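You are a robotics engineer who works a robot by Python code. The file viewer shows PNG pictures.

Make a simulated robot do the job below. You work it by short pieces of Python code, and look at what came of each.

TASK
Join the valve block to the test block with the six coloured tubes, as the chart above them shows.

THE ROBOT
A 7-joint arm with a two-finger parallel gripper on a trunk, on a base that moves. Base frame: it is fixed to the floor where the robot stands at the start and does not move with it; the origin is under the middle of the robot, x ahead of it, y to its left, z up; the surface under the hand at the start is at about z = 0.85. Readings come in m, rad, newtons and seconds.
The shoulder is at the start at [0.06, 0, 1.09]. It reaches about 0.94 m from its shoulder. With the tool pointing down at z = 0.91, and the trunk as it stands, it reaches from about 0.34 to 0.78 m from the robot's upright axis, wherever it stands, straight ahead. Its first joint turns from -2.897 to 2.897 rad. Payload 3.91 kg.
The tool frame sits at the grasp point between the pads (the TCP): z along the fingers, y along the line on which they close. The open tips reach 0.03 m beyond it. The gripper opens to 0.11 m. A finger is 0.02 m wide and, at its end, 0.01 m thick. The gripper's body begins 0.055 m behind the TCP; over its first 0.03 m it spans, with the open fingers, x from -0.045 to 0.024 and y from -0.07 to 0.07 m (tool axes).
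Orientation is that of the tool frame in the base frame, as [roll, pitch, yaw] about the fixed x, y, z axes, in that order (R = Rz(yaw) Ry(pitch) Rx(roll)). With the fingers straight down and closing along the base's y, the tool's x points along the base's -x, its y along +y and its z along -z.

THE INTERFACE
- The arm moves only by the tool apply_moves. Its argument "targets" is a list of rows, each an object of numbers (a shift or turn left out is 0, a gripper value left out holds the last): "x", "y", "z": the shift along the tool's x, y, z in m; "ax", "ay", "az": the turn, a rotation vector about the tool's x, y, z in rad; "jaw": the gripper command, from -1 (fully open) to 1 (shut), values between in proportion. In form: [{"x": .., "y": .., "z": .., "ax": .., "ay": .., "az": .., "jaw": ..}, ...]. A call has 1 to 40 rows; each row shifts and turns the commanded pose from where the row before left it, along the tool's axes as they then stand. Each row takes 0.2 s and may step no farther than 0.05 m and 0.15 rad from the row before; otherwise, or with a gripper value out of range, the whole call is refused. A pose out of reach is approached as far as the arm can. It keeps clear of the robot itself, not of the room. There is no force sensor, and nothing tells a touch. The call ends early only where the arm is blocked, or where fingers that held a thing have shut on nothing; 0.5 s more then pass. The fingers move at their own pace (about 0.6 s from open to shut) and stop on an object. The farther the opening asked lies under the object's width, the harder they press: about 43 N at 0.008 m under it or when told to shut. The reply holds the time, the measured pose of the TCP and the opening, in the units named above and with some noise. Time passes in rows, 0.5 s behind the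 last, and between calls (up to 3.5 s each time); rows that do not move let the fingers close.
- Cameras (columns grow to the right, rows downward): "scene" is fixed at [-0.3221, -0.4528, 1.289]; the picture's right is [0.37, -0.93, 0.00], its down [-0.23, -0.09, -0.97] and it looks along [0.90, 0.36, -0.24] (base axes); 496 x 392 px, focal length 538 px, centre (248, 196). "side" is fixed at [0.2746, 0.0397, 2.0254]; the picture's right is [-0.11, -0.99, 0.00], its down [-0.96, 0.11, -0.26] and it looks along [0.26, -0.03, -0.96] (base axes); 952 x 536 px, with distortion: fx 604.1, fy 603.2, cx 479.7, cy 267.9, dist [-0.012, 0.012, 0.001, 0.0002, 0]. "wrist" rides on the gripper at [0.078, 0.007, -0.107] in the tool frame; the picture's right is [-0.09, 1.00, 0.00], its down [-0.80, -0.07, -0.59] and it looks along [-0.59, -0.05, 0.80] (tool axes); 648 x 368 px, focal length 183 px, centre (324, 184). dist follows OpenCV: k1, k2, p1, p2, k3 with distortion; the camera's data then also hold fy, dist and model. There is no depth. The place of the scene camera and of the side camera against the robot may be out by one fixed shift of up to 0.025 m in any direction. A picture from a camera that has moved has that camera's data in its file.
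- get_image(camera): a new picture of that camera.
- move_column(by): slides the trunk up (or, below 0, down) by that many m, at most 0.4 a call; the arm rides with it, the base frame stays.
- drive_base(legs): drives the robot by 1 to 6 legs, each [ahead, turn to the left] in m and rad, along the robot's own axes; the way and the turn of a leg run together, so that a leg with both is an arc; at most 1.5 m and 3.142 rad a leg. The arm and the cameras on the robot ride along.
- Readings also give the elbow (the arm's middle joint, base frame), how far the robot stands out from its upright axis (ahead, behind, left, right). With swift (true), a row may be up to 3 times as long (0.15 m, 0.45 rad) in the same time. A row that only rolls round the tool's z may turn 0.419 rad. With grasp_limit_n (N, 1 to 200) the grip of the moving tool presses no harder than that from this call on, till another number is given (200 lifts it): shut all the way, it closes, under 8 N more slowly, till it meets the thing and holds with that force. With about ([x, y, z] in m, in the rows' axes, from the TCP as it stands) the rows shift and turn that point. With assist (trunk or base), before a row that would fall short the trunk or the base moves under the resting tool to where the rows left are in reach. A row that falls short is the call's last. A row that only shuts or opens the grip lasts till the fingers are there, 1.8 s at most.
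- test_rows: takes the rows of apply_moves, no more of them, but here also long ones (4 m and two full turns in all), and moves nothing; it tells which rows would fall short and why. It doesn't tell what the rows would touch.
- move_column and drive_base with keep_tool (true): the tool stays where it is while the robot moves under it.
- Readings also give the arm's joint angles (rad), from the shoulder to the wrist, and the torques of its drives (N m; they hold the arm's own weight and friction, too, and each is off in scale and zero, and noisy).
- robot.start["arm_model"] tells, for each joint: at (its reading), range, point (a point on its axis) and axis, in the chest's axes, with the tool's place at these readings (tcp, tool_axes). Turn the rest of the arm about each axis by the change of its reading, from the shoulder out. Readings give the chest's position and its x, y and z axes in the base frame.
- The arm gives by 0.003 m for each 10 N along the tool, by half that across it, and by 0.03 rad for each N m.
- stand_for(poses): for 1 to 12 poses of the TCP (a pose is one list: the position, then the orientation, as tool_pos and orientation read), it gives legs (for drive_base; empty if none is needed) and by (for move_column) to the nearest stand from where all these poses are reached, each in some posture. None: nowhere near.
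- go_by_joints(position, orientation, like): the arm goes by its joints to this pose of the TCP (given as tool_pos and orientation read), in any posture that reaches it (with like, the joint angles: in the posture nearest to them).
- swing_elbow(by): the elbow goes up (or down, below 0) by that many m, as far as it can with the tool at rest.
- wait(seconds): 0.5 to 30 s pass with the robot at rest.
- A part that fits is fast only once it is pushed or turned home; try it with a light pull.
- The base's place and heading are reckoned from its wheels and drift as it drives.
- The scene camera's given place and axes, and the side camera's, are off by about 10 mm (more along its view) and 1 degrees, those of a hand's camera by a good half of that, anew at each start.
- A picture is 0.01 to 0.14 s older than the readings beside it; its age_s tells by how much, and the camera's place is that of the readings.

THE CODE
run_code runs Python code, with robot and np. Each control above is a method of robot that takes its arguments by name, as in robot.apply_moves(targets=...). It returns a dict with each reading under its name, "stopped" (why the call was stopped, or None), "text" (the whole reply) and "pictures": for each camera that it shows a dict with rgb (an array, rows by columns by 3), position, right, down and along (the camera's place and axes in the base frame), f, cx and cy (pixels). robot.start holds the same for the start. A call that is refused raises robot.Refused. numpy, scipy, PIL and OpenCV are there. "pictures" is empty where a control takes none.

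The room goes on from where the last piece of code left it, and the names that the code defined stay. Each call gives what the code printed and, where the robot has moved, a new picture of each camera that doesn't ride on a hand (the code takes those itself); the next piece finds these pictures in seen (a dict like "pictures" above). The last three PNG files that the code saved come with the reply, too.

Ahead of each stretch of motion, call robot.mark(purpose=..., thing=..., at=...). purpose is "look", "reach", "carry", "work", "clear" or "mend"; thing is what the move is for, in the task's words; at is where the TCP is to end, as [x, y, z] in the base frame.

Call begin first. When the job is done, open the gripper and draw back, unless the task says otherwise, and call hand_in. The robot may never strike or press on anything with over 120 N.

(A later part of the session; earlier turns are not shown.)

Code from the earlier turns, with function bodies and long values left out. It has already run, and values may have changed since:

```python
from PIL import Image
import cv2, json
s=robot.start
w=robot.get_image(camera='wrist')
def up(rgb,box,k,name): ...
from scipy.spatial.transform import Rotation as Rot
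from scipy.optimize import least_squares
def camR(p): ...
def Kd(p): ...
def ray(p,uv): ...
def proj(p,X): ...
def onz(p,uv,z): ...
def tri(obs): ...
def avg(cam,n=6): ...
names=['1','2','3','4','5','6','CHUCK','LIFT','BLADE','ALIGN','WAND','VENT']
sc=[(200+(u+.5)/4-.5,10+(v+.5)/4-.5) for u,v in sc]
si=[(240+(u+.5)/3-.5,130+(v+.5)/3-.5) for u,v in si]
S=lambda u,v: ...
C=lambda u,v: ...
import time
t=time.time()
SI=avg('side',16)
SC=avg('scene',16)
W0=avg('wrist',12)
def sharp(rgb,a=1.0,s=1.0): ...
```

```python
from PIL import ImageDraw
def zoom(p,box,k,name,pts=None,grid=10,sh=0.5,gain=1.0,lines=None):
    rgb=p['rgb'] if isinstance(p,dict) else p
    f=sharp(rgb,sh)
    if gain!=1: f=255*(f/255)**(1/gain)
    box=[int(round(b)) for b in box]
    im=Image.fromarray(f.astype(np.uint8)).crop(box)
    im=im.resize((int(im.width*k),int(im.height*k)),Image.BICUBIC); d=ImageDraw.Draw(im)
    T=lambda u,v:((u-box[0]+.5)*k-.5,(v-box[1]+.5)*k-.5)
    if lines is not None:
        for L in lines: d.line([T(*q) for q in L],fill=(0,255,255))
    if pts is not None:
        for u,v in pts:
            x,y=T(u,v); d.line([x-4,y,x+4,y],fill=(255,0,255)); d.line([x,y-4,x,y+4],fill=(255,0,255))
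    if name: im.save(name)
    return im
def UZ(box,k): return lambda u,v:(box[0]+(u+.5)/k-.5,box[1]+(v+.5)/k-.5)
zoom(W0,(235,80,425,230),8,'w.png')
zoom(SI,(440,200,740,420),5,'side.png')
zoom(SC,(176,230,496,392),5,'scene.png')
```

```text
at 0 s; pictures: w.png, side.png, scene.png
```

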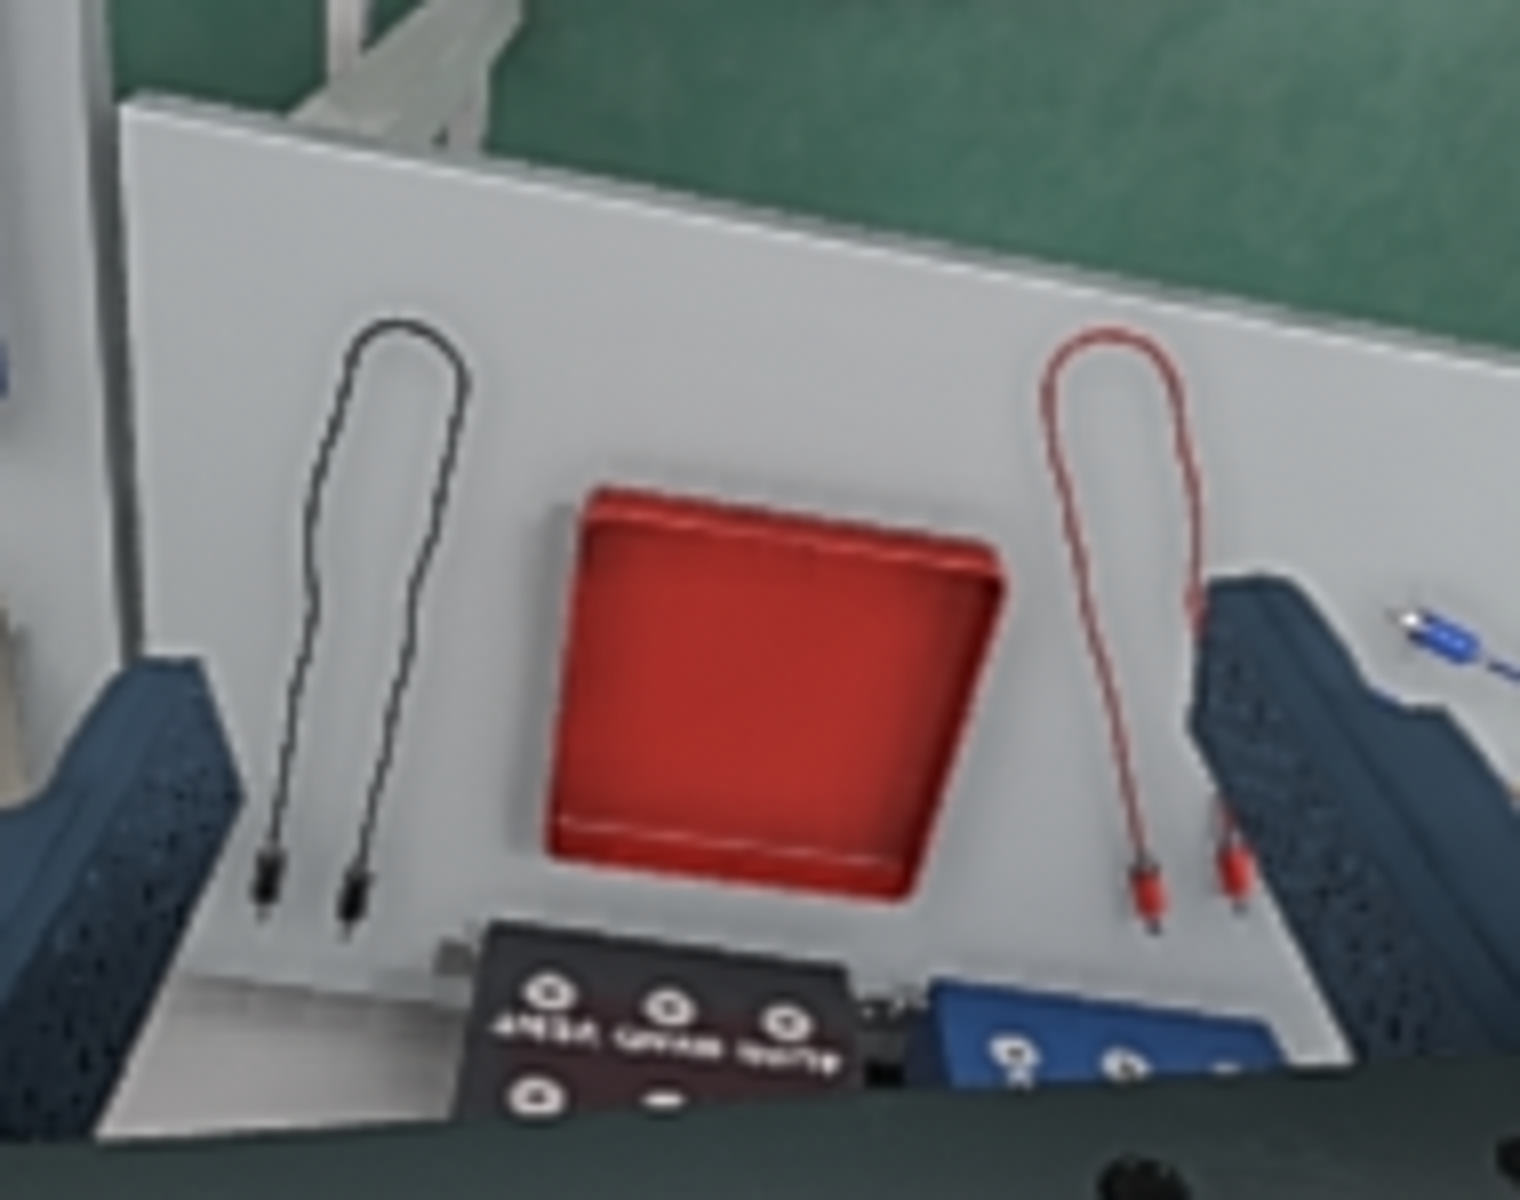

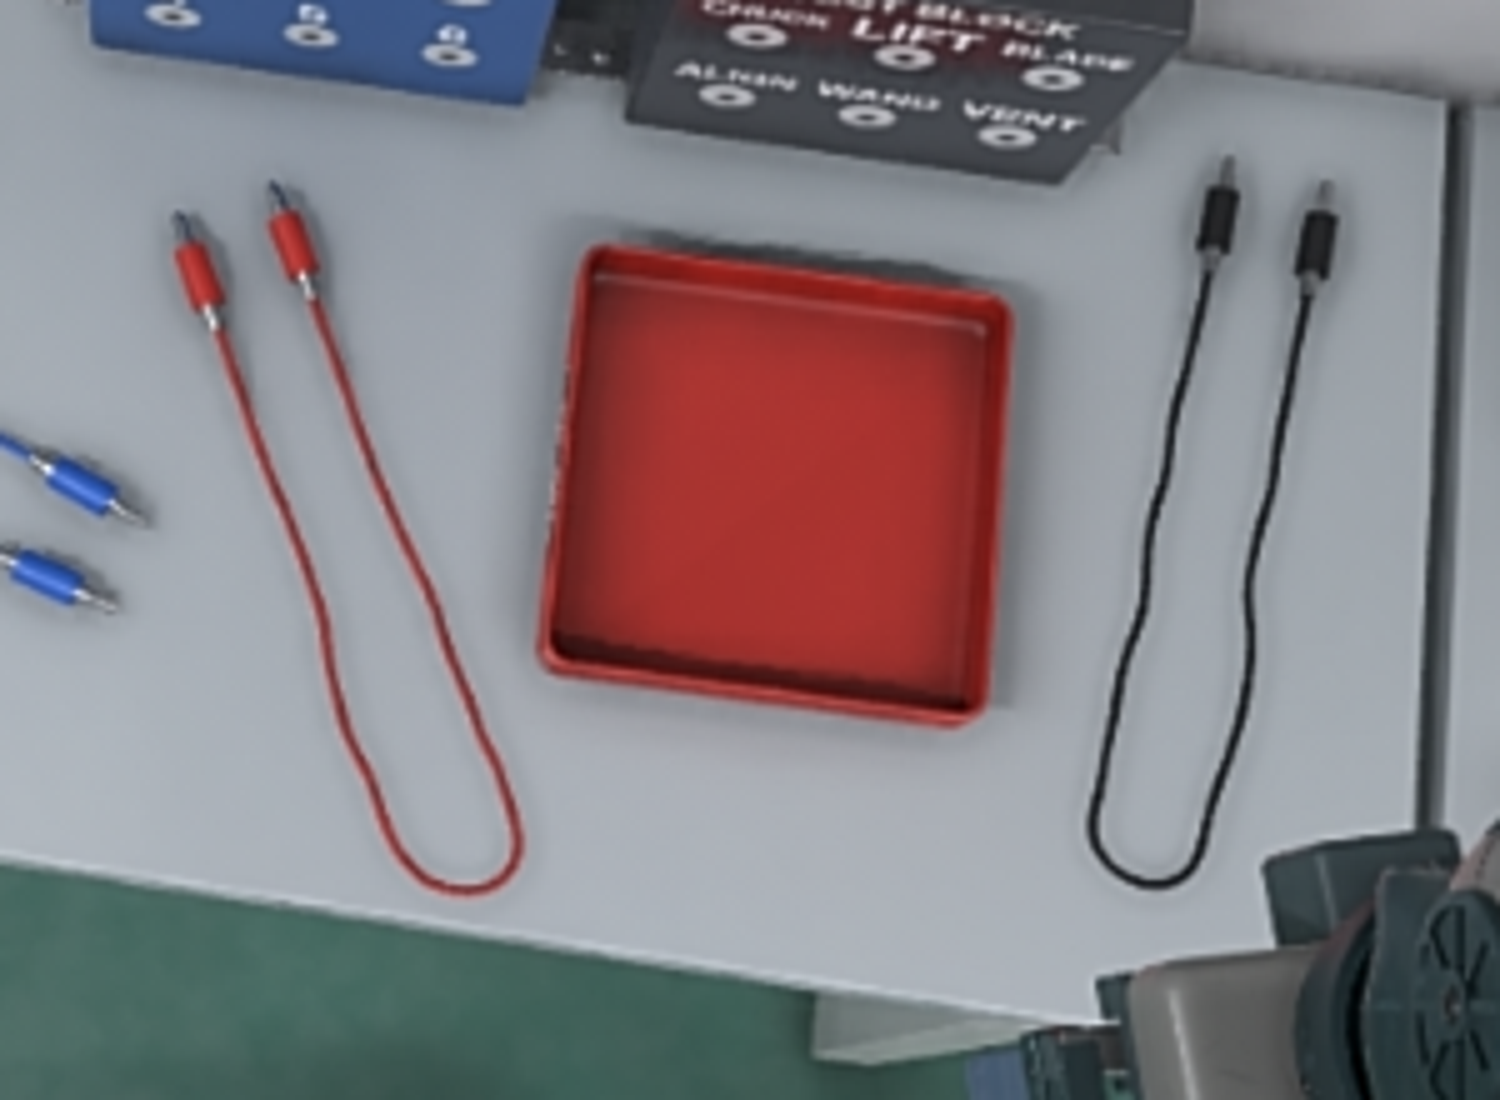

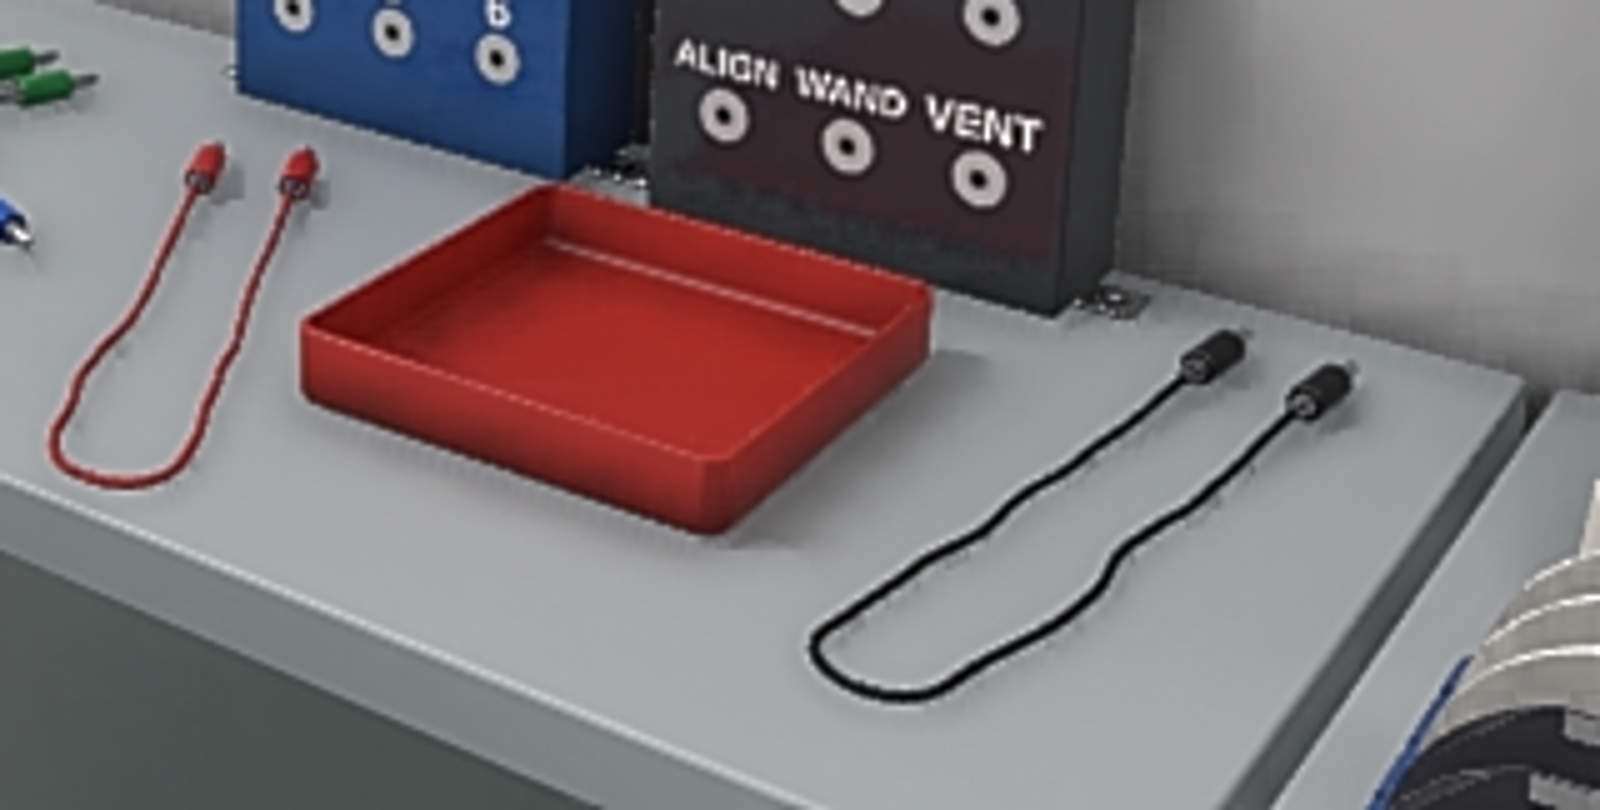

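```python
def Rof(o): return Rot.from_euler('xyz',o).as_matrix()
RV=lambda v:Rot.from_rotvec(v).as_matrix()
R0=Rof(s['orientation']);P0=np.array(s['tool_pos'])
print('cam in tool',R0.T@(W0['position']-P0));print(R0.T@camR(W0))
Rm=np.array(s['arm_model']['tool_axes']).T
CT_R=Rm.T@camR(W0); u_,_,v_=np.linalg.svd(CT_R);CT_R=u_@v_; CT_p=np.array([0.0778,0.0066,-0.107])
def toolof(p):
    R=camR(p)@CT_R.T; return np.array(p['position'])-R@CT_p,R
VIEWS={'SC':('scene',SC,None),'SI':('side',SI,None),'W0':('wrist',W0,toolof(W0))}
OBS=[]  # (view,name,uv,sigma)
def add(v,U,d,sg=0.3):
    for n,q in d.items(): OBS.append((v,n,np.array(U(*q)),sg))
I_=lambda u,v:(u,v)
add('SC',I_,dict(zip(names,sc)));add('SI',I_,dict(zip(names,si)))
add('W0',UZ((235,80),8),{'VENT':(549,991),'WAND':(668,1007),'ALIGN':(786,1023),'BLADE':(537,1097),'6':(1014,1053),'tb_br':(491,921),'tb_bl':(846,968),'vb_br':(929,980),'vb_bl':(1267,1024),'p_kl':(353,897),'p_kr':(267,879),'p_rr':(1148,895),'p_rl':(1235,869),'p_bn':(1449,638)},0.4)
add('W0',UZ((390,130),9),{'p_wr':(1002,398),'p_wl':(1070,428),'p_yn':(757,645),'p_yf':(682,709)},0.5)
add('SI',UZ((440,200),5),{'tb_br':(1058,184),'tb_bl':(626,121),'vb_br':(524,106),'vb_bl':(92,45),'p_kl':(1218,219),'p_kr':(1317,244),'p_rr':(293,243),'p_rl':(199,273),'p_bn':(46,578),'p_bf':(81,486),'t_far':(1447,101)},0.4)
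add('SI',UZ((250,180),6),{'p_wl':(124,625),'p_wr':(229,665),'p_yf':(404,184),'p_yn':(354,292),'p_gl':(944,267),'p_gr':(1040,318)},0.4)
add('SC',UZ((176,230),5),{'tb_br':(1056,315),'vb_br':(564,178),'vb_bl':(238,93),'p_kl':(1215,355),'p_kr':(1321,390),'p_rr':(299,172),'p_rl':(206,167),'t_far':(1524,377)},0.4)
add('SC',UZ((50,210),7),{'p_yn':(411,143),'p_yf':(514,120),'p_gl':(890,229),'p_gr':(945,263),'p_bf':(878,443),'p_bn':(762,478)},0.4)
add('SC',C,{'vb_tl':(95,672),'vb_tr':(364,720),'tb_tr':(779,797),'x_tbback':(823,768),'x_chart_tr':(918,61),'x_chart_br':(856,728)},0.6)
add('SI',S,{'vb_tl':(648,135),'vb_tr':(945,178),'tb_tr':(1316,232),'x_tbback':(1320,143),'x_chart_br':(1354,122)},0.6)
add('SI',I_,{'x_chart_tr':(769,72)},1.0)
# points fixed in the tool: (view, tool pose, point, uv, sigma)
U=UZ((235,80),8);TP0=toolof(W0)
TOBS=[('W0',None,(-0.01,-0.055,0.03),U(246,797),1.5),('W0',None,(0.01,-0.055,0.03),U(201,657),1.5),('W0',None,(-0.01,0.055,0.03),U(1187,722),1.5),('W0',None,(0.01,0.055,0.03),U(1207,578),1.5),
      ('SC',TP0,(0,0.06,0.03),C(63,286),1.0),('SC',TP0,(0,-0.06,0.03),C(441,298),1.0)]
BN=['bx','by','yaw','zt','h0','dh','dc','gap','hw','H','r','col']
B0=np.array([0.696,-0.056,-0.272,0.86,0.045,0.063,0.055,0.218,0.088,0.16,0.0075,0.001])
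def bpoint(B,n):
    bx,by,yaw,zt,h0,dh,dc,gap,hw,H,r,col=B
    nn=np.array([np.cos(yaw),np.sin(yaw),0]);rt=np.array([np.sin(yaw),-np.cos(yaw),0]);O=np.array([bx,by,zt]);Z=np.array([0,0,1.])
    if n in names:
        i=names.index(n);b,j=divmod(i,6);row,c=divmod(j,3)
        return O+rt*(b*gap+(c-1)*dc)+Z*(h0+(1-row)*dh)
    b=n[0]=='t'; return O+nn*col+rt*(b*gap+(hw if n[4]=='r' else -hw))+Z*(H if n[3]=='t' else 0)
def mkcam(p,pos,R):
    q=dict(p);q['position']=pos;q['right'],q['down'],q['along']=R.T;return q
def fproj(p,pos,R,X):
    Xc=(np.atleast_2d(X)-pos)@R;x=Xc[:,0]/Xc[:,2];y=Xc[:,1]/Xc[:,2]
    if 'dist' in p:
        k1,k2,p1,p2,k3=p['dist'];r2=x*x+y*y;g=1+k1*r2+k2*r2*r2
        x,y=x*g+2*p1*x*y+p2*(r2+2*x*x),y*g+p1*(r2+2*y*y)+2*p2*x*y
    return np.c_[p['f']*x+p['cx'],p.get('fy',p['f'])*y+p['cy']]
CAL={}
PPO=-0.5
def BA(verbose=True):
    free=sorted({n for _,n,_,_ in OBS if n[:2] in('p_','t_','x_')}); wv=[v for v in VIEWS if VIEWS[v][0]=='wrist']
    x0=[np.zeros(18),CAL.get('B',B0),np.zeros(6*len(wv))];idx={};k=30+6*len(wv)
    for n in free:
        o=[(VIEWS[v][1],uv) for v,m,uv,_ in OBS if m==n]
        X=tri(o)[0] if len(o)>1 else onz(o[0][0],o[0][1],0.86); m=3 if n[0]=='x' else 2
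        x0.append(X[:m]);idx[n]=(k,m);k+=m
    x0=np.concatenate(x0)
    def unpack(x):
        B=x[18:30];cams={};tools={}
        for v,(kind,p,tp) in VIEWS.items():
            if kind=='wrist':
                d=x[30+6*wv.index(v):][:6];P=tp[0]+d[:3];R=RV(d[3:])@tp[1];tools[v]=(P,R)
                cams[v]=(P+R@(CT_p+x[:3]),R@RV(x[3:6])@CT_R)
            else:
                d=x[6:12] if kind=='scene' else x[12:18];cams[v]=(p['position']+d[:3],RV(d[3:])@camR(p))
        pts={}
        for n in {o[1] for o in OBS}:
            if n in idx:
                k,m=idx[n];pts[n]=x[k:k+3] if m==3 else np.r_[x[k:k+2],B[3]+(B[10] if n[0]=='p' else 0)]
            else: pts[n]=bpoint(B,n)
        return B,cams,tools,pts
    byv={v:[o for o in OBS if o[0]==v] for v in VIEWS}
    def res(x):
        B,cams,tools,pts=unpack(x);r=[]
        for v,os in byv.items():
            if os: r.append(((fproj(VIEWS[v][1],*cams[v],np.array([pts[o[1]] for o in os]))+PPO-np.array([o[2] for o in os]))/np.array([o[3] for o in os])[:,None]).ravel())
        for v,tp,q,uv,sg in TOBS:
            P,R=tp if tp is not None else tools[v]; r.append((fproj(VIEWS[v][1],*cams[v],P+R@np.array(q))[0]+PPO-uv)/sg)
        r+=[x[:3]/0.005,x[3:6]/0.01,x[6:9]/0.02,x[9:12]/0.017,x[12:15]/0.02,x[15:18]/0.017,[(B[10]-0.0075)/0.001,(B[11]-0.001)/0.001],(B-B0)/0.1]
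        r.append((x[30:30+6*len(wv)].reshape(-1,6)/np.array([.0003]*3+[.001]*3)).ravel())
        return np.concatenate(r)
    sol=least_squares(res,x0,x_scale=0.01,loss='soft_l1',f_scale=2);x=sol.x
    sd=np.sqrt(np.diag(np.linalg.pinv(sol.jac.T@sol.jac)))
    B,cams,tools,pts=unpack(x)
    CAL.update(B=B.copy(),wp=CT_p+x[:3],wR=RV(x[3:6])@CT_R,scene=cams['SC'],side=cams['SI'],pts=pts,cams=cams)
    if verbose:
        print('wrist',x[:6],sd[:6]);print('scene',x[6:12]);print('side',x[12:18])
        print(' '.join(f'{n}={b:.4f}({e:.4f})' for n,b,e in zip(BN,B,sd[18:30])))
        for v,os in byv.items():
            if not os: continue
            e=fproj(VIEWS[v][1],*cams[v],np.array([pts[o[1]] for o in os]))+PPO-np.array([o[2] for o in os])
            print(v,len(os),'rms %.2f'%np.sqrt((e**2).mean()),[(o[1],q.round(1).tolist()) for o,q in zip(os,e) if np.abs(q).max()>2.5*o[3]], x[30+6*wv.index(v):][:6] if v in wv else '')
    return pts
pts=BA()
for n in sorted(pts): print(n,pts[n])
```

```text
cam in tool [ 0.0771  0.0067 -0.1065]
[[-0.0897 -0.8017 -0.5909]
 [ 0.996  -0.0725 -0.0527]
 [-0.0006 -0.5933  0.805 ]]
wrist [ 0.0057  0.0011 -0.0055 -0.0031  0.0082 -0.0039] [0.0012 0.001  0.0017 0.0026 0.0051 0.0067]
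scene [-0.0121  0.0161 -0.0067 -0.0161  0.0023 -0.0078]
side [ 0.0171  0.0001 -0.0162 -0.0007  0.0013  0.0036]
bx=0.7100(0.0074) by=-0.0515(0.0037) yaw=-0.2634(0.0070) zt=0.8532(0.0057) h0=0.0479(0.0008) dh=0.0647(0.0009) dc=0.0547(0.0007) gap=0.2182(0.0027) hw=0.0881(0.0011) H=0.1656(0.0022) r=0.0065(0.0006) col=0.0019(0.0004)
SC 32 rms 0.19 [] 
SI 35 rms 0.20 [] 
W0 18 rms 0.18 [] [-0.      0.      0.      0.      0.0001  0.0001]
1 [0.7243 0.0013 0.9658]
2 [ 0.71   -0.0515  0.9658]
3 [ 0.6958 -0.1044  0.9658]
4 [0.7243 0.0013 0.9011]
5 [ 0.71   -0.0515  0.9011]
6 [ 0.6958 -0.1044  0.9011]
ALIGN [ 0.6675 -0.2094  0.9011]
BLADE [ 0.639  -0.315   0.9658]
CHUCK [ 0.6675 -0.2094  0.9658]
LIFT [ 0.6532 -0.2622  0.9658]
VENT [ 0.639  -0.315   0.9011]
WAND [ 0.6532 -0.2622  0.9011]
p_bf [0.5494 0.0563 0.8597]
p_bn [0.5146 0.0736 0.8597]
p_gl [0.7095 0.1393 0.8597]
p_gr [0.6882 0.1084 0.8597]
p_kl [ 0.6087 -0.4062  0.8597]
p_kr [ 0.5942 -0.4431  0.8597]
p_rl [0.6301 0.0012 0.8597]
p_rr [ 0.6392 -0.0373  0.8597]
p_wl [0.6153 0.4153 0.8597]
p_wr [0.5981 0.3816 0.8597]
p_yf [0.7589 0.3186 0.8597]
p_yn [0.7222 0.3368 0.8597]
t_far [ 0.6497 -0.511   0.8532]
tb_bl [ 0.678  -0.1776  0.8532]
tb_br [ 0.6321 -0.3478  0.8532]
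tb_tr [ 0.6321 -0.3478  1.0188]
vb_bl [0.7348 0.0331 0.8532]
vb_br [ 0.6889 -0.1371  0.8532]
vb_tl [0.7348 0.0331 1.0188]
vb_tr [ 0.6889 -0.1371  1.0188]
x_chart_br [ 0.6891 -0.3757  1.0401]
x_chart_tr [ 0.6902 -0.3747  1.3375]
x_tbback [ 0.6865 -0.3623  1.0196]
at 0 s; pictures: none, as the robot has not moved
```

```python
from scipy.interpolate import PchipInterpolator, CubicSpline
D=np.radians
def ori(psi,tau=D(30),roll=0.):
    return RV([0,0,psi])@RV([roll,0,0])@RV([0,-tau,0])@np.diag([-1.,1,-1])
def jaw(w): return float(np.clip(1-2*w/0.11,-1,1))
ST={'q':np.array([0.2837,-0.2136,1.2813,0,0,0.]),'r':s,'w':0.11}   # commanded x,y,z,heading,tilt,roll
def pose(q): return np.array(q[:3]),ori(*q[3:6])
def plan(vias,v=0.2,wmax=0.65,acc=0.5,q0=None):
    Q=np.array([ST['q'] if q0 is None else q0]+[np.r_[q,np.zeros(6-len(q))] for q in vias],float)
    cost=lambda d:np.maximum(np.linalg.norm(d[:,:3],axis=1)/v,np.linalg.norm(d[:,3:],axis=1)/wmax)+1e-9
    u=np.r_[0,np.cumsum(cost(np.diff(Q,axis=0))**0.8)]
    f=PchipInterpolator(u,Q);uu=np.linspace(0,u[-1],600);QQ=f(uu);L=np.r_[0,np.cumsum(cost(np.diff(QQ,axis=0)))]
    T=L[-1]+acc;n=max(2,int(np.ceil(T/0.2)));tt=(np.arange(n)+.5)*0.2
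    sp=np.minimum(1,np.minimum(tt,n*0.2-tt)/max(acc,1e-3));sl=np.cumsum(sp);sl=sl/sl[-1]*L[-1]
    return list(f(np.interp(sl,L,uu)))
def torows(qs,q0=None):
    P,R=pose(ST['q'] if q0 is None else q0);rows=[]
    for q in qs:
        P2,R2=pose(q);d=R.T@(P2-P);a=Rot.from_matrix(R.T@R2).as_rotvec()
        rows.append(dict(zip(['x','y','z','ax','ay','az'],map(float,np.r_[d,a]))));P,R=P2,R2
    return rows
def report(r):
    P,R=pose(ST['q'])
    print('t',r['t'],'pos',r['tool_pos'],'err mm',((np.array(r['tool_pos'])-P)*1000).round(1),'rot mrad',(Rot.from_matrix(Rof(r['orientation'])@R.T).as_rotvec()*1000).round(1),'w',r['width'],'stopped',r['stopped'])
    print('   q',r['joint angles'],'tq',r['joint torques'],'elbow',r['elbow'],'chest',r['chest position'])
LOG=[]
def run(qs,w=None,wfrom=0,**kw):
    rows=torows(qs)
    if w is not None: rows[wfrom]['jaw']=jaw(w);ST['w']=w
    for i in range(0,len(rows),40):
        r=robot.apply_moves(targets=rows[i:i+40],**kw);ST['q']=np.array(qs[min(i+40,len(qs))-1]);ST['r']=r;LOG.append((ST['q'].copy(),{k:v for k,v in r.items() if k!='pictures'}))
        if r['stopped']: print(r['text']);break
    report(r);return r
def go(vias,v=0.2,w=None,wfrom=0,wmax=0.65,acc=0.5,**kw): return run(plan(vias,v,wmax,acc),w,wfrom,**kw)
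for nm,q in dict(red=[0.63,-0.04,0.885,D(14),D(30),0],wand=[0.63,-0.255,0.925,D(-15),D(30),0],blue=[0.555,0.063,0.885,D(-125),D(30),0],white=[0.62,0.41,0.885,D(125),D(30),0],yel=[0.755,0.31,0.885,D(60),D(30),0],blk=[0.585,-0.44,0.885,D(-10),D(30),0]).items():
    print(nm,robot.test_rows(targets=torows([q]))['text'])
robot.mark(purpose='reach',thing='red tube',at=[0.628,-0.040,0.885])
r=go([[0.47,-0.115,1.09,D(6),D(20)]],w=0.034,wfrom=2)
W1=avg('wrist',6);print({k:v for k,v in W1.items() if k!='rgb'},list(r['pictures']))
zoom(W1,(0,0,648,368),2.4,'w.png')
```

```text
red every row is in reach
wand every row is in reach
blue every row is in reach
white every row is in reach
yel every row is in reach
blk every row is in reach
t 2.5 pos [0.4693, -0.1144, 1.0899] err mm [-0.7  0.6 -0.1] rot mrad [ 4.5 -1.5 -0.6] w 0.034 stopped None
   q [-1.524, -0.293, -1.705, 2.168, -0.3, 0.614, -0.12] tq [0.36, 6.36, 3.12, -6.57, 0.08, -0.48, -0.08] elbow [0.0887, -0.1168, 1.4494] chest [-0.001, 0.0001, 1.0898]
{'position': array([ 0.3608, -0.1194,  1.1631]), 'right': array([-0.0203,  0.9992,  0.0353]), 'down': array([ 0.5539, -0.0182,  0.8323]), 'along': array([ 0.8323,  0.0365, -0.5531]), 'f': 182.9, 'cx': 324.0, 'cy': 184.0, 'age_s': 0.034, 'r': {'stopped': None, 'text': 'taken', 'taken': ''}} []
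at 2 s; pictures: scene, side, w.png
```

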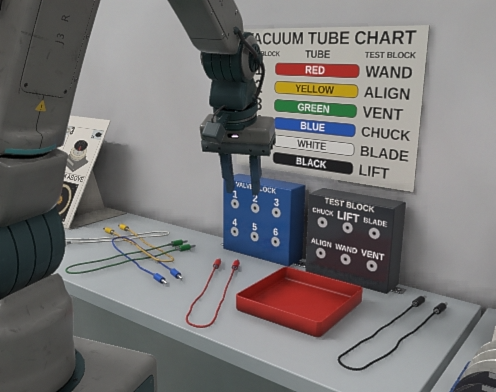

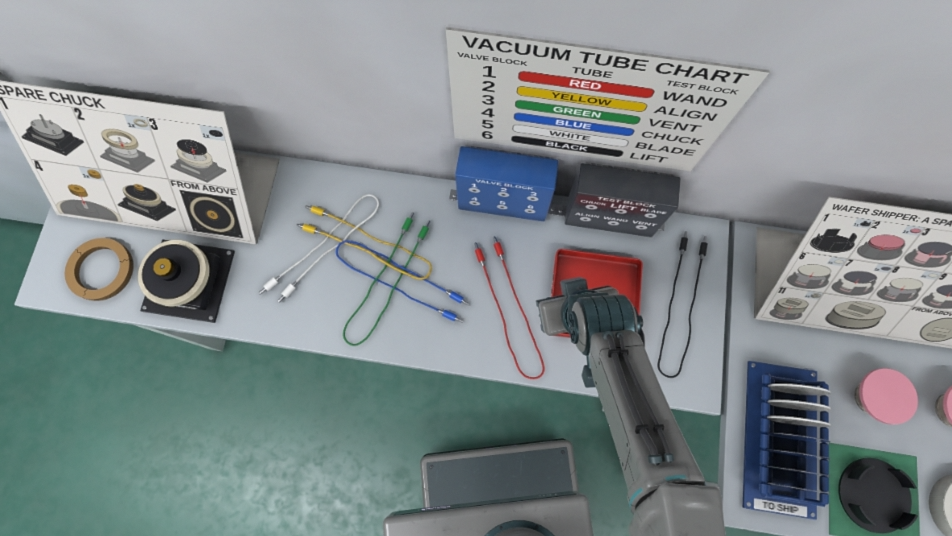

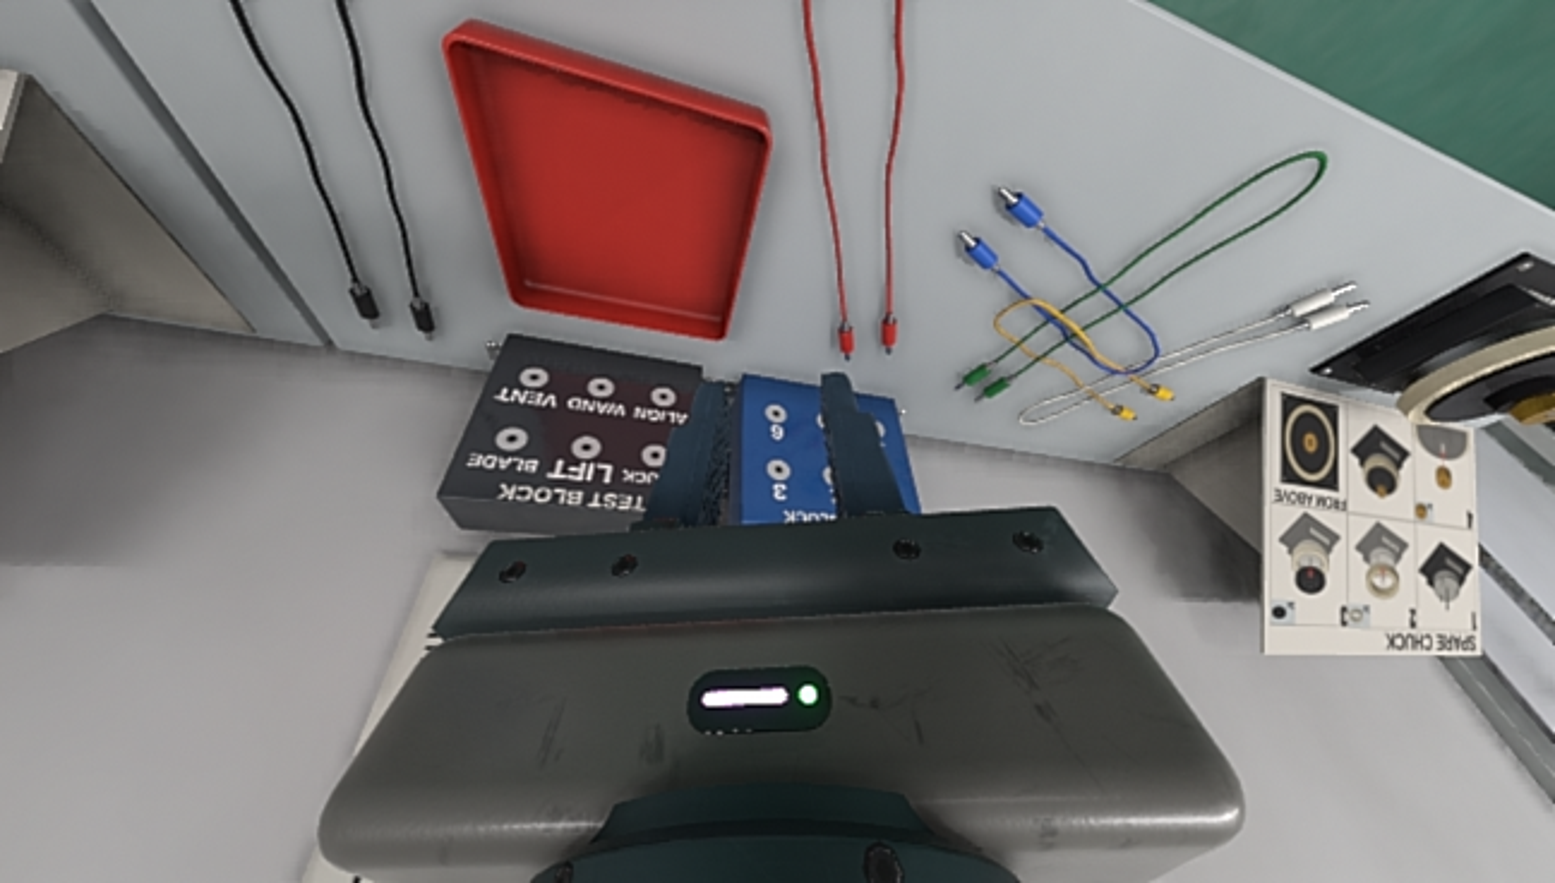

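```python
from scipy.optimize import minimize
def cal(p,kind,tp=None):
    if kind=='wrist':
        P,R=toolof(p) if tp is None else tp;q=mkcam(p,P+R@CAL['wp'],R@CAL['wR']);q['tp']=(P,R)
    else: q=mkcam(p,*CAL[kind])
    q['cx']=p['cx']+PPO;q['cy']=p['cy']+PPO;return q
def rays(c,uv):
    K,d=Kd(c);uv=np.asarray(uv,float)
    x=cv2.undistortPoints(uv.reshape(-1,1,2),K,d).reshape(-1,2)
    v=np.c_[x,np.ones(len(x))]@camR(c).T;return (v/np.linalg.norm(v,axis=1)[:,None]).reshape(uv.shape[:-1]+(3,))
def bax():
    y=CAL['B'][2];return np.array([np.cos(y),np.sin(y),0]),np.array([-np.sin(y),np.cos(y),0]),np.array([0,0,1.])
def port(n): return bpoint(CAL['B'],n)
def fitport(c,n,Ro=0.0095,Ri=0.0035,free=False,mask=None,Rw=0.0125):
    nn,lf,Z=bax();X=port(n);a=np.linspace(0,6.28,24)
    e=proj(c,X+0.016*(np.outer(np.cos(a),lf)+np.outer(np.sin(a),Z)));u0,v0=np.floor(e.min(0)-3).astype(int);u1,v1=np.ceil(e.max(0)+3).astype(int)
    H,W=c['rgb'].shape[:2]
    if u0<0 or v0<0 or u1>=W or v1>=H: return None
    k=4;uu,vv=np.meshgrid(u0+(np.arange((u1-u0)*k)+.5)/k-.5,v0+(np.arange((v1-v0)*k)+.5)/k-.5)
    d=rays(c,np.dstack([uu,vv]));Pt=c['position']+d*(((X-c['position'])@nn)/(d@nn))[...,None]-X;A=Pt@lf*1000;Bz=Pt[...,2]*1000
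    img=np.asarray(c['rgb'],float)[v0:v1,u0:u1,:2].mean(2);dn=lambda m:cv2.resize(m,(u1-u0,v1-v0),interpolation=cv2.INTER_AREA)
    def res(x,ctr,full=False):
        ro,ri,bl=(x[2:5] if free else (Ro*1000,Ri*1000,0.6));rr=np.hypot(A-x[0],Bz-x[1]);sg=lambda t:np.clip(.5+t/0.5,0,1)
        m=dn(np.hypot(A-ctr[0],Bz-ctr[1]))<Rw*1000
        if mask is not None: m&=mask[v0:v1,u0:u1]
        f=lambda q:dn(cv2.GaussianBlur(q,(0,0),abs(bl)*k+.01))[m]
        M=np.c_[f(sg(ro-rr)),f(sg(ri-rr)),np.ones(m.sum())];co=np.linalg.lstsq(M,img[m],rcond=None)[0]
        return (co,np.std(M@co-img[m])) if full else M@co-img[m]
    x=np.array([0,0,Ro*1000,Ri*1000,0.6][:5 if free else 2],float)+1e-3
    for _ in range(2): ctr=x[:2].copy();x=least_squares(res,x,args=(ctr,),loss='soft_l1',f_scale=8).x
    co,sd=res(x,x[:2],True)
    return proj(c,X+(x[0]*lf+x[1]*Z)/1000)[0],x,co,sd
c1=cal(W1,'wrist')
for n in ['VENT','WAND','ALIGN','BLADE','LIFT','6','3']: print(n,*fitport(c1,n,free=True))
cs=cal(SC,'scene')
for n in names: print(n,*fitport(cs,n,free=True))
zoom(c1,(130,60,410,230),5.5,'w.png',pts=proj(c1,list(CAL['pts'].values())))
zoom(c1,(385,50,585,190),7.5,'w2.png',pts=proj(c1,list(CAL['pts'].values())))
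zoom(seen['scene'],(170,30,320,210),6,'scene.png')
```

```text
VENT [222.1114 156.8347] [ 3.5865  0.9438 10.7135  3.6144  0.3805] [ 113.0584 -117.2315   54.0487] 5.226595989433479
WAND [249.983  160.9868] [ 3.0068  0.6794 10.607   3.7091 -0.3319] [ 106.1642 -113.54     61.826 ] 5.6780379845429465
ALIGN [276.013  164.8812] [ 2.6003  0.4607 10.7309  3.6247 -0.3267] [ 106.733  -113.255    61.2118] 5.007293846762865
BLADE [212.8145 182.456 ] [ 3.7758  0.3075 10.7155 -5.3723  0.3196] [89.6391  0.     60.4694] 26.878305054218977
LIFT [243.8751 186.0399] [ 3.2302  0.082  10.7407 -2.6327 -0.2621] [88.795   0.     61.0279] 26.628717718743395
6 [322.9152 171.9149] [ 2.1558  0.0743 10.6134  3.5412 -0.3593] [  97.218  -117.6349   72.3909] 5.795113019012232
3 [324.0102 195.3407] [ 2.3305 -0.4571 10.4193  3.8402  0.0202] [ 85.9749 -92.6952  82.5095] 7.436323662722424
1 [234.4331 203.2821] [ 0.1048 -0.0385 10.524   3.7737  0.2307] [  99.3632 -114.3922   66.0574] 5.069614345503112
2 [254.5706 207.5718] [ 0.1569 -0.0319 10.5234  3.6267  0.2272] [  98.7606 -120.3729   67.0189] 6.065350057877087
3 [275.7405 212.0604] [ 0.4206  0.0201 10.6233  3.5044  0.3265] [ 107.9508 -132.2597   59.5239] 4.832239152783042
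4 [234.1501 231.1062] [ 0.254   0.048  10.8412  3.628   0.2924] [ 108.6254 -126.8556   57.4457] 5.525066530757185
5 [254.0055 236.0468] [ 0.2903  0.125  10.8338  3.4968  0.3387] [ 113.7323 -135.2465   51.4704] 5.362430696460308
6 [274.9198 241.2248] [ 0.3974  0.2601 10.6911  3.4992  0.331 ] [ 109.5489 -136.0998   55.3771] 5.176331127741771
CHUCK [321.8645 221.8486] [ 0.122   0.1066 10.6754  3.6989  0.2964] [ 113.792  -128.4869   56.6183] 6.273539217985872
LIFT [347.0509 227.2187] [ 0.2237  0.0999 10.6247  3.5629  0.344 ] [ 119.7037 -137.7948   51.3549] 6.137746775794163
BLADE [373.7386 232.8729] [ 0.4639  0.1627 10.7191  3.5832  0.3892] [ 124.068  -141.9181   47.1944] 5.523261582014234
ALIGN [320.2583 252.5963] [ 0.1939  0.2214 10.7489  3.5432  0.3171] [ 115.8028 -137.2742   50.3545] 5.098227199807246
WAND [345.0062 258.7592] [ 0.2981  0.2922 10.7913  3.6102  0.337 ] [ 122.5979 -133.9451   46.453 ] 6.1776612394575245
VENT [371.2761 265.3444] [ 0.3865  0.2774 10.7775  3.6229  0.3453] [ 123.202  -138.1489   46.91  ] 6.598922395451001
at 2 s; pictures: w.png, w2.png, scene.png
```

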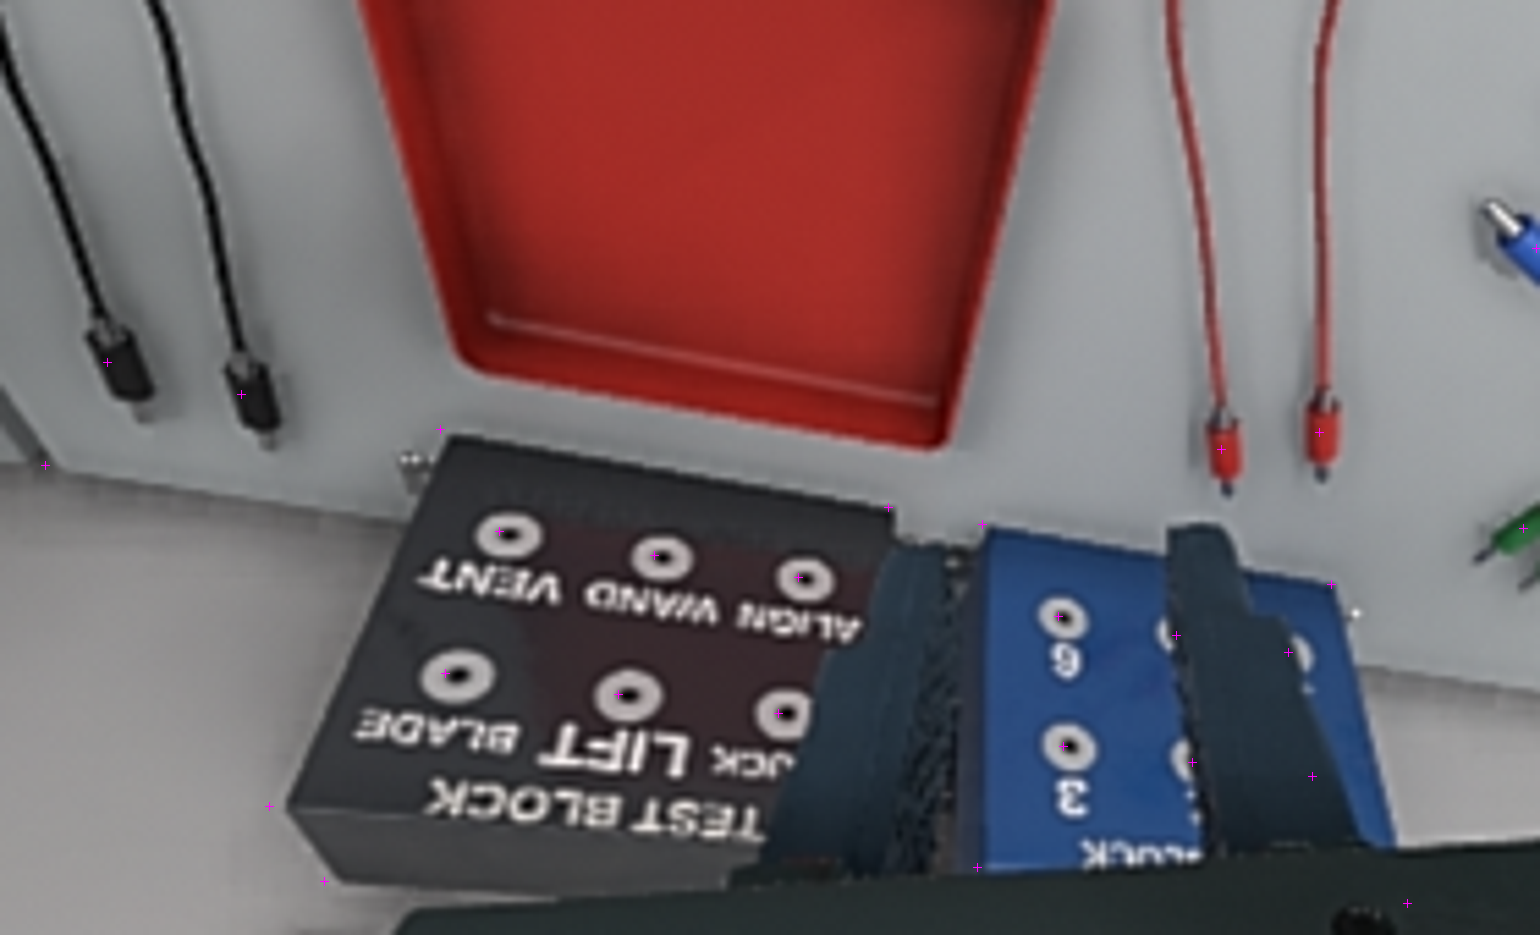

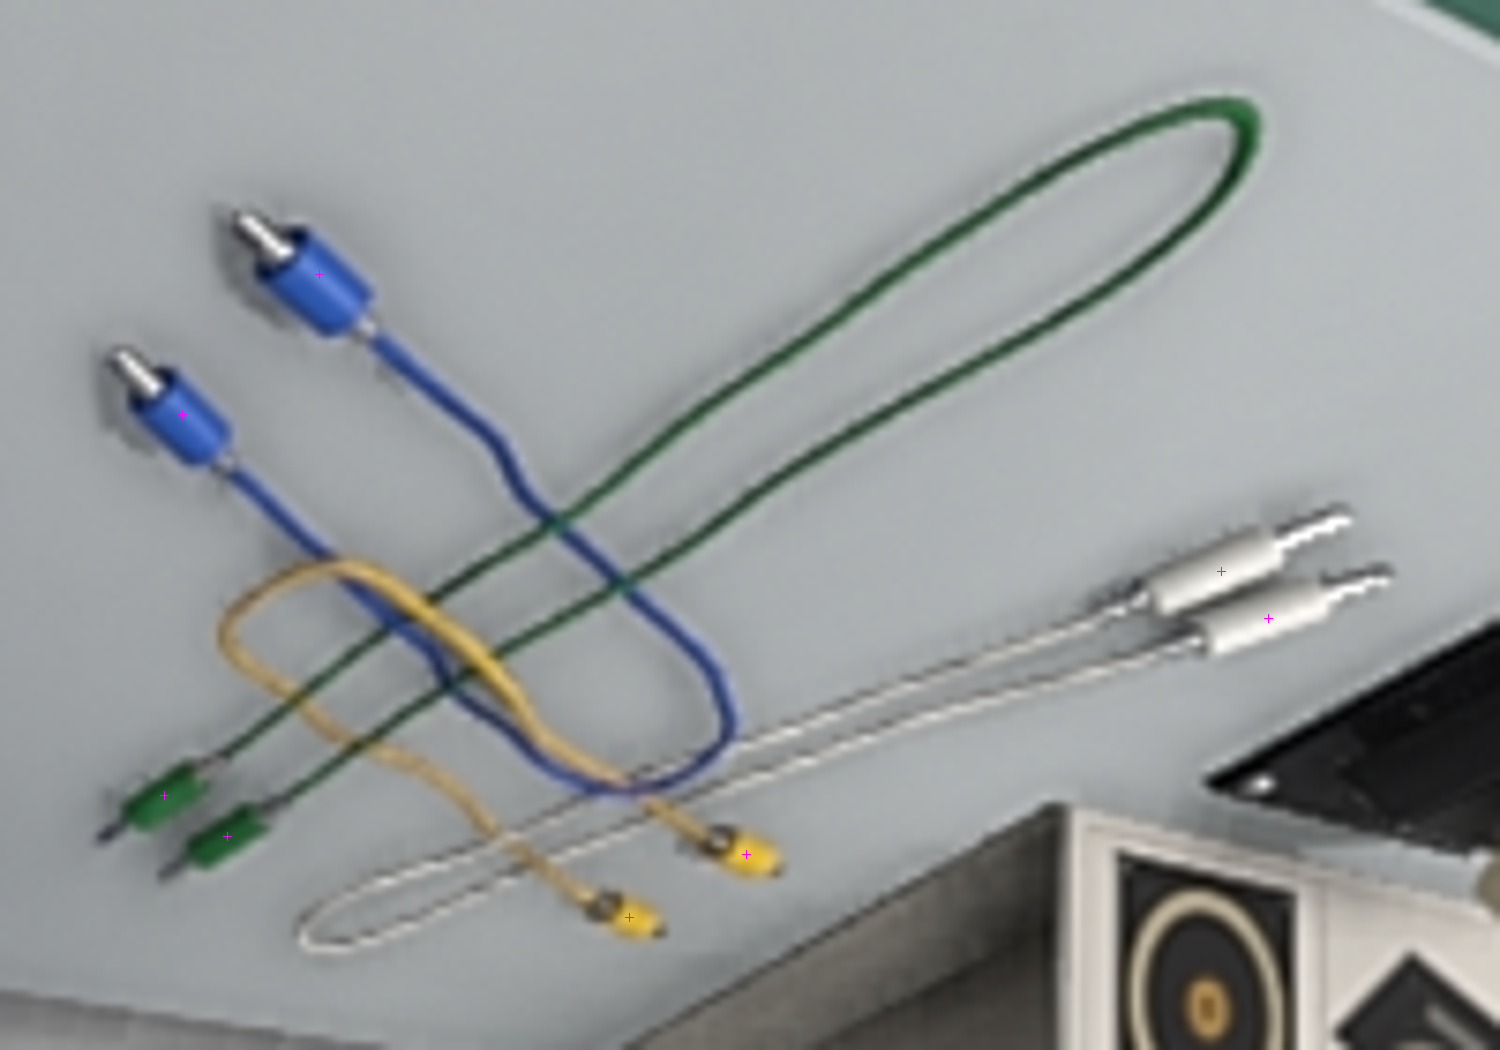

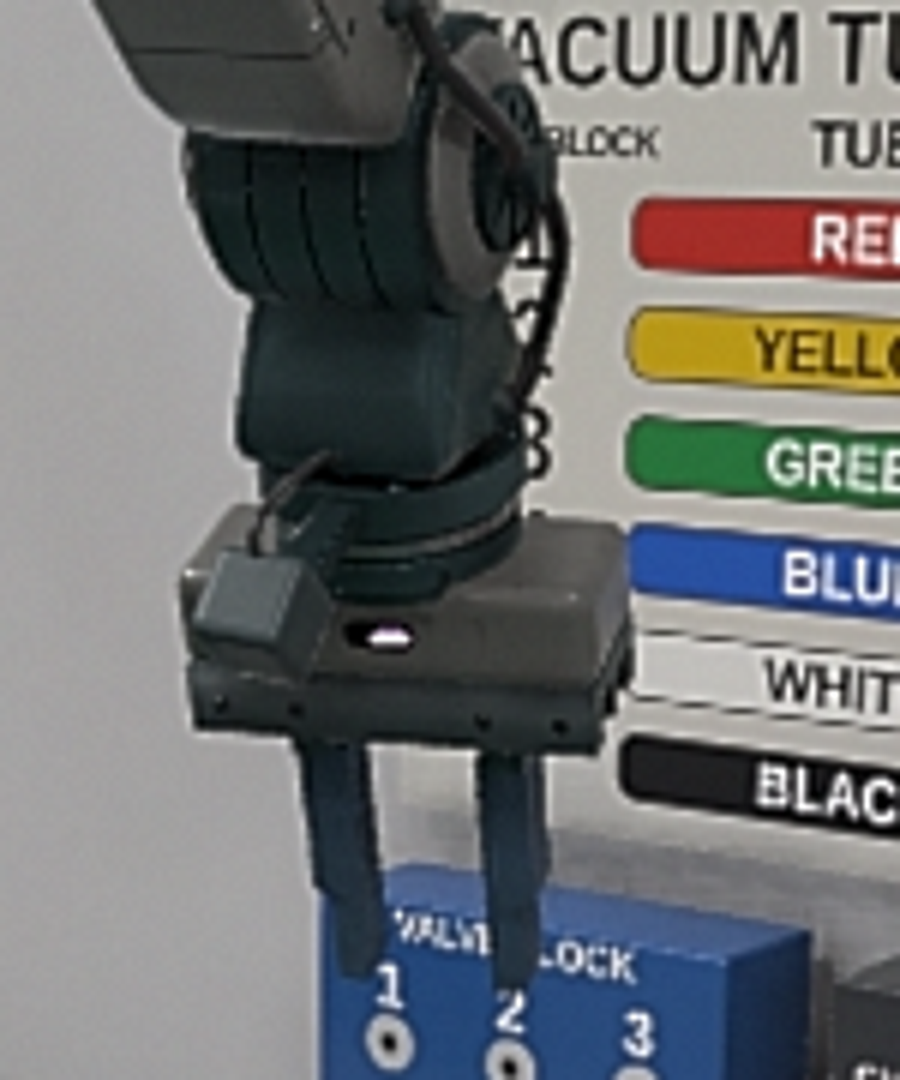

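```python
def addports(v,ns,sg=0.12,mask=None):
    global OBS
    kind,p,tp=VIEWS[v];c=cal(p,kind,tp)
    for n in ns:
        f=fitport(c,n,0.0106,0.0036,mask=mask)
        if f is None: continue
        OBS[:]=[o for o in OBS if not(o[0]==v and o[1]==n)];OBS.append((v,n,f[0],sg))
        print(v,n,f[1].round(2),'%.1f'%f[3],end=' | ')
    print()
VIEWS['W1']=('wrist',W1,toolof(W1))
addports('W1',['VENT','WAND','ALIGN','BLADE','LIFT','6','3']);addports('SC',names);addports('SI',names,0.2);addports('W0',['VENT','WAND','ALIGN','BLADE'],0.2)
add('W1',UZ((130,60),5.5),{'tb_br':(450,435),'tb_bl':(894,509),'vb_br':(987,527),'vb_bl':(1335,585),'tb_tr':(286,806),'x_tbback':(338,883),'p_kr':(120,365),'p_kl':(252,397),'p_rr':(1224,449),'p_rl':(1323,433)},0.4)
add('W1',UZ((385,50),7.5),{'p_bn':(315,282),'p_bf':(180,417),'p_gr':(164,797),'p_gl':(227,837),'p_yn':(742,852),'p_yf':(624,915),'p_wr':(1216,572),'p_wl':(1266,615)},0.5)
pts=BA()
ci=cal(SI,'side');U=UZ((440,200),5);zp=CAL['B'][3]+0.007
a=onz(ci,U(274,181),zp);b=onz(ci,U(310,298),zp);print(a,b,np.linalg.norm(a-b),np.degrees(np.arctan2(*(a-b)[1::-1])),pts['p_rr'])
psi=np.arctan2(*(a-b)[1::-1]);h=np.array([np.cos(psi),np.sin(psi),0])
pre=pts['p_rr']-0.03*h+[0,0,0.06]
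r=go([[*pre,psi,D(30)]])
W2=avg('wrist',6);c2=cal(W2,'wrist')
zoom(c2,(0,0,648,260),2.4,'w.png',pts=proj(c2,list(CAL['pts'].values())))
zoom(c2,(270,80,410,200),9,'w2.png',pts=proj(c2,list(CAL['pts'].values())))
```

```text
W1 VENT [3.59 0.94] 6.7 | W1 WAND [3.01 0.67] 6.8 | W1 ALIGN [2.61 0.46] 7.0 | W1 BLADE [3.79 0.26] 4.8 | W1 LIFT [3.23 0.05] 6.3 | W1 6 [2.14 0.06] 6.4 | W1 3 [ 2.36 -0.49] 5.8 | 
SC 1 [ 0.17 -0.01] 6.9 | SC 2 [ 0.22 -0.06] 8.2 | SC 3 [0.44 0.01] 6.8 | SC 4 [0.29 0.06] 8.5 | SC 5 [0.3  0.13] 7.7 | SC 6 [0.37 0.26] 7.1 | SC CHUCK [0.13 0.11] 8.5 | SC LIFT [0.24 0.1 ] 7.9 | SC BLADE [0.47 0.16] 7.6 | SC ALIGN [0.21 0.2 ] 8.2 | SC WAND [0.3  0.28] 8.8 | SC VENT [0.43 0.26] 9.0 | 
SI 1 [0.02 0.31] 8.8 | SI 2 [0.25 0.86] 8.5 | SI 3 [0.36 0.99] 8.2 | SI 4 [0.1  0.13] 7.8 | SI 5 [0.2  0.39] 7.9 | SI 6 [0.31 0.76] 8.3 | SI CHUCK [0.16 1.26] 9.6 | SI LIFT [0.38 1.31] 9.0 | SI BLADE [0.58 1.37] 8.2 | SI ALIGN [0.22 1.28] 9.7 | SI WAND [0.21 0.84] 10.2 | SI VENT [0.49 1.27] 9.6 | 
W0 VENT [0.12 0.01] 6.3 | W0 WAND [ 0.18 -0.1 ] 7.1 | W0 ALIGN [ 0.11 -0.35] 5.5 | W0 BLADE [ 0.26 -0.52] 9.7 | 
wrist [ 0.0066  0.0011 -0.006  -0.0038  0.0049 -0.0042] [0.0009 0.0007 0.0013 0.0013 0.0023 0.0026]
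scene [-0.0175  0.0131 -0.0072 -0.0161  0.0011 -0.0065]
side [ 0.0147  0.0049 -0.0086 -0.0018 -0.002   0.0042]
bx=0.7163(0.0020) by=-0.0486(0.0011) yaw=-0.2616(0.0029) zt=0.8493(0.0017) h0=0.0485(0.0005) dh=0.0652(0.0003) dc=0.0552(0.0002) gap=0.2207(0.0008) hw=0.0892(0.0004) H=0.1668(0.0009) r=0.0063(0.0006) col=0.0019(0.0004)
SC 32 rms 0.19 [] 
SI 35 rms 0.21 [] 
W0 18 rms 0.21 [] [ 0.      0.0001  0.     -0.0001 -0.0001  0.0009]
W1 25 rms 0.14 [] [-0.     -0.0001 -0.      0.0003  0.0002 -0.0007]
[ 0.6712 -0.0298  0.8563] [ 0.6205 -0.0384  0.8563] 0.051342265198502546 9.675870822935769 [ 0.6445 -0.0345  0.8556]
t 5.0 pos [0.6146, -0.0405, 0.9141] err mm [-0.3 -0.9 -1.5] rot mrad [ 2.1 -4.1  1.5] w 0.034 stopped None
   q [-2.557, -0.7, -2.566, 2.009, -1.515, 0.168, 1.087] tq [0.08, 17.83, 3.67, -4.95, -0.04, -0.35, -0.06] elbow [0.2956, -0.1286, 1.3583] chest [0.0004, -0.0001, 1.0874]
at 5 s; pictures: scene, side, w.png, w2.png
```

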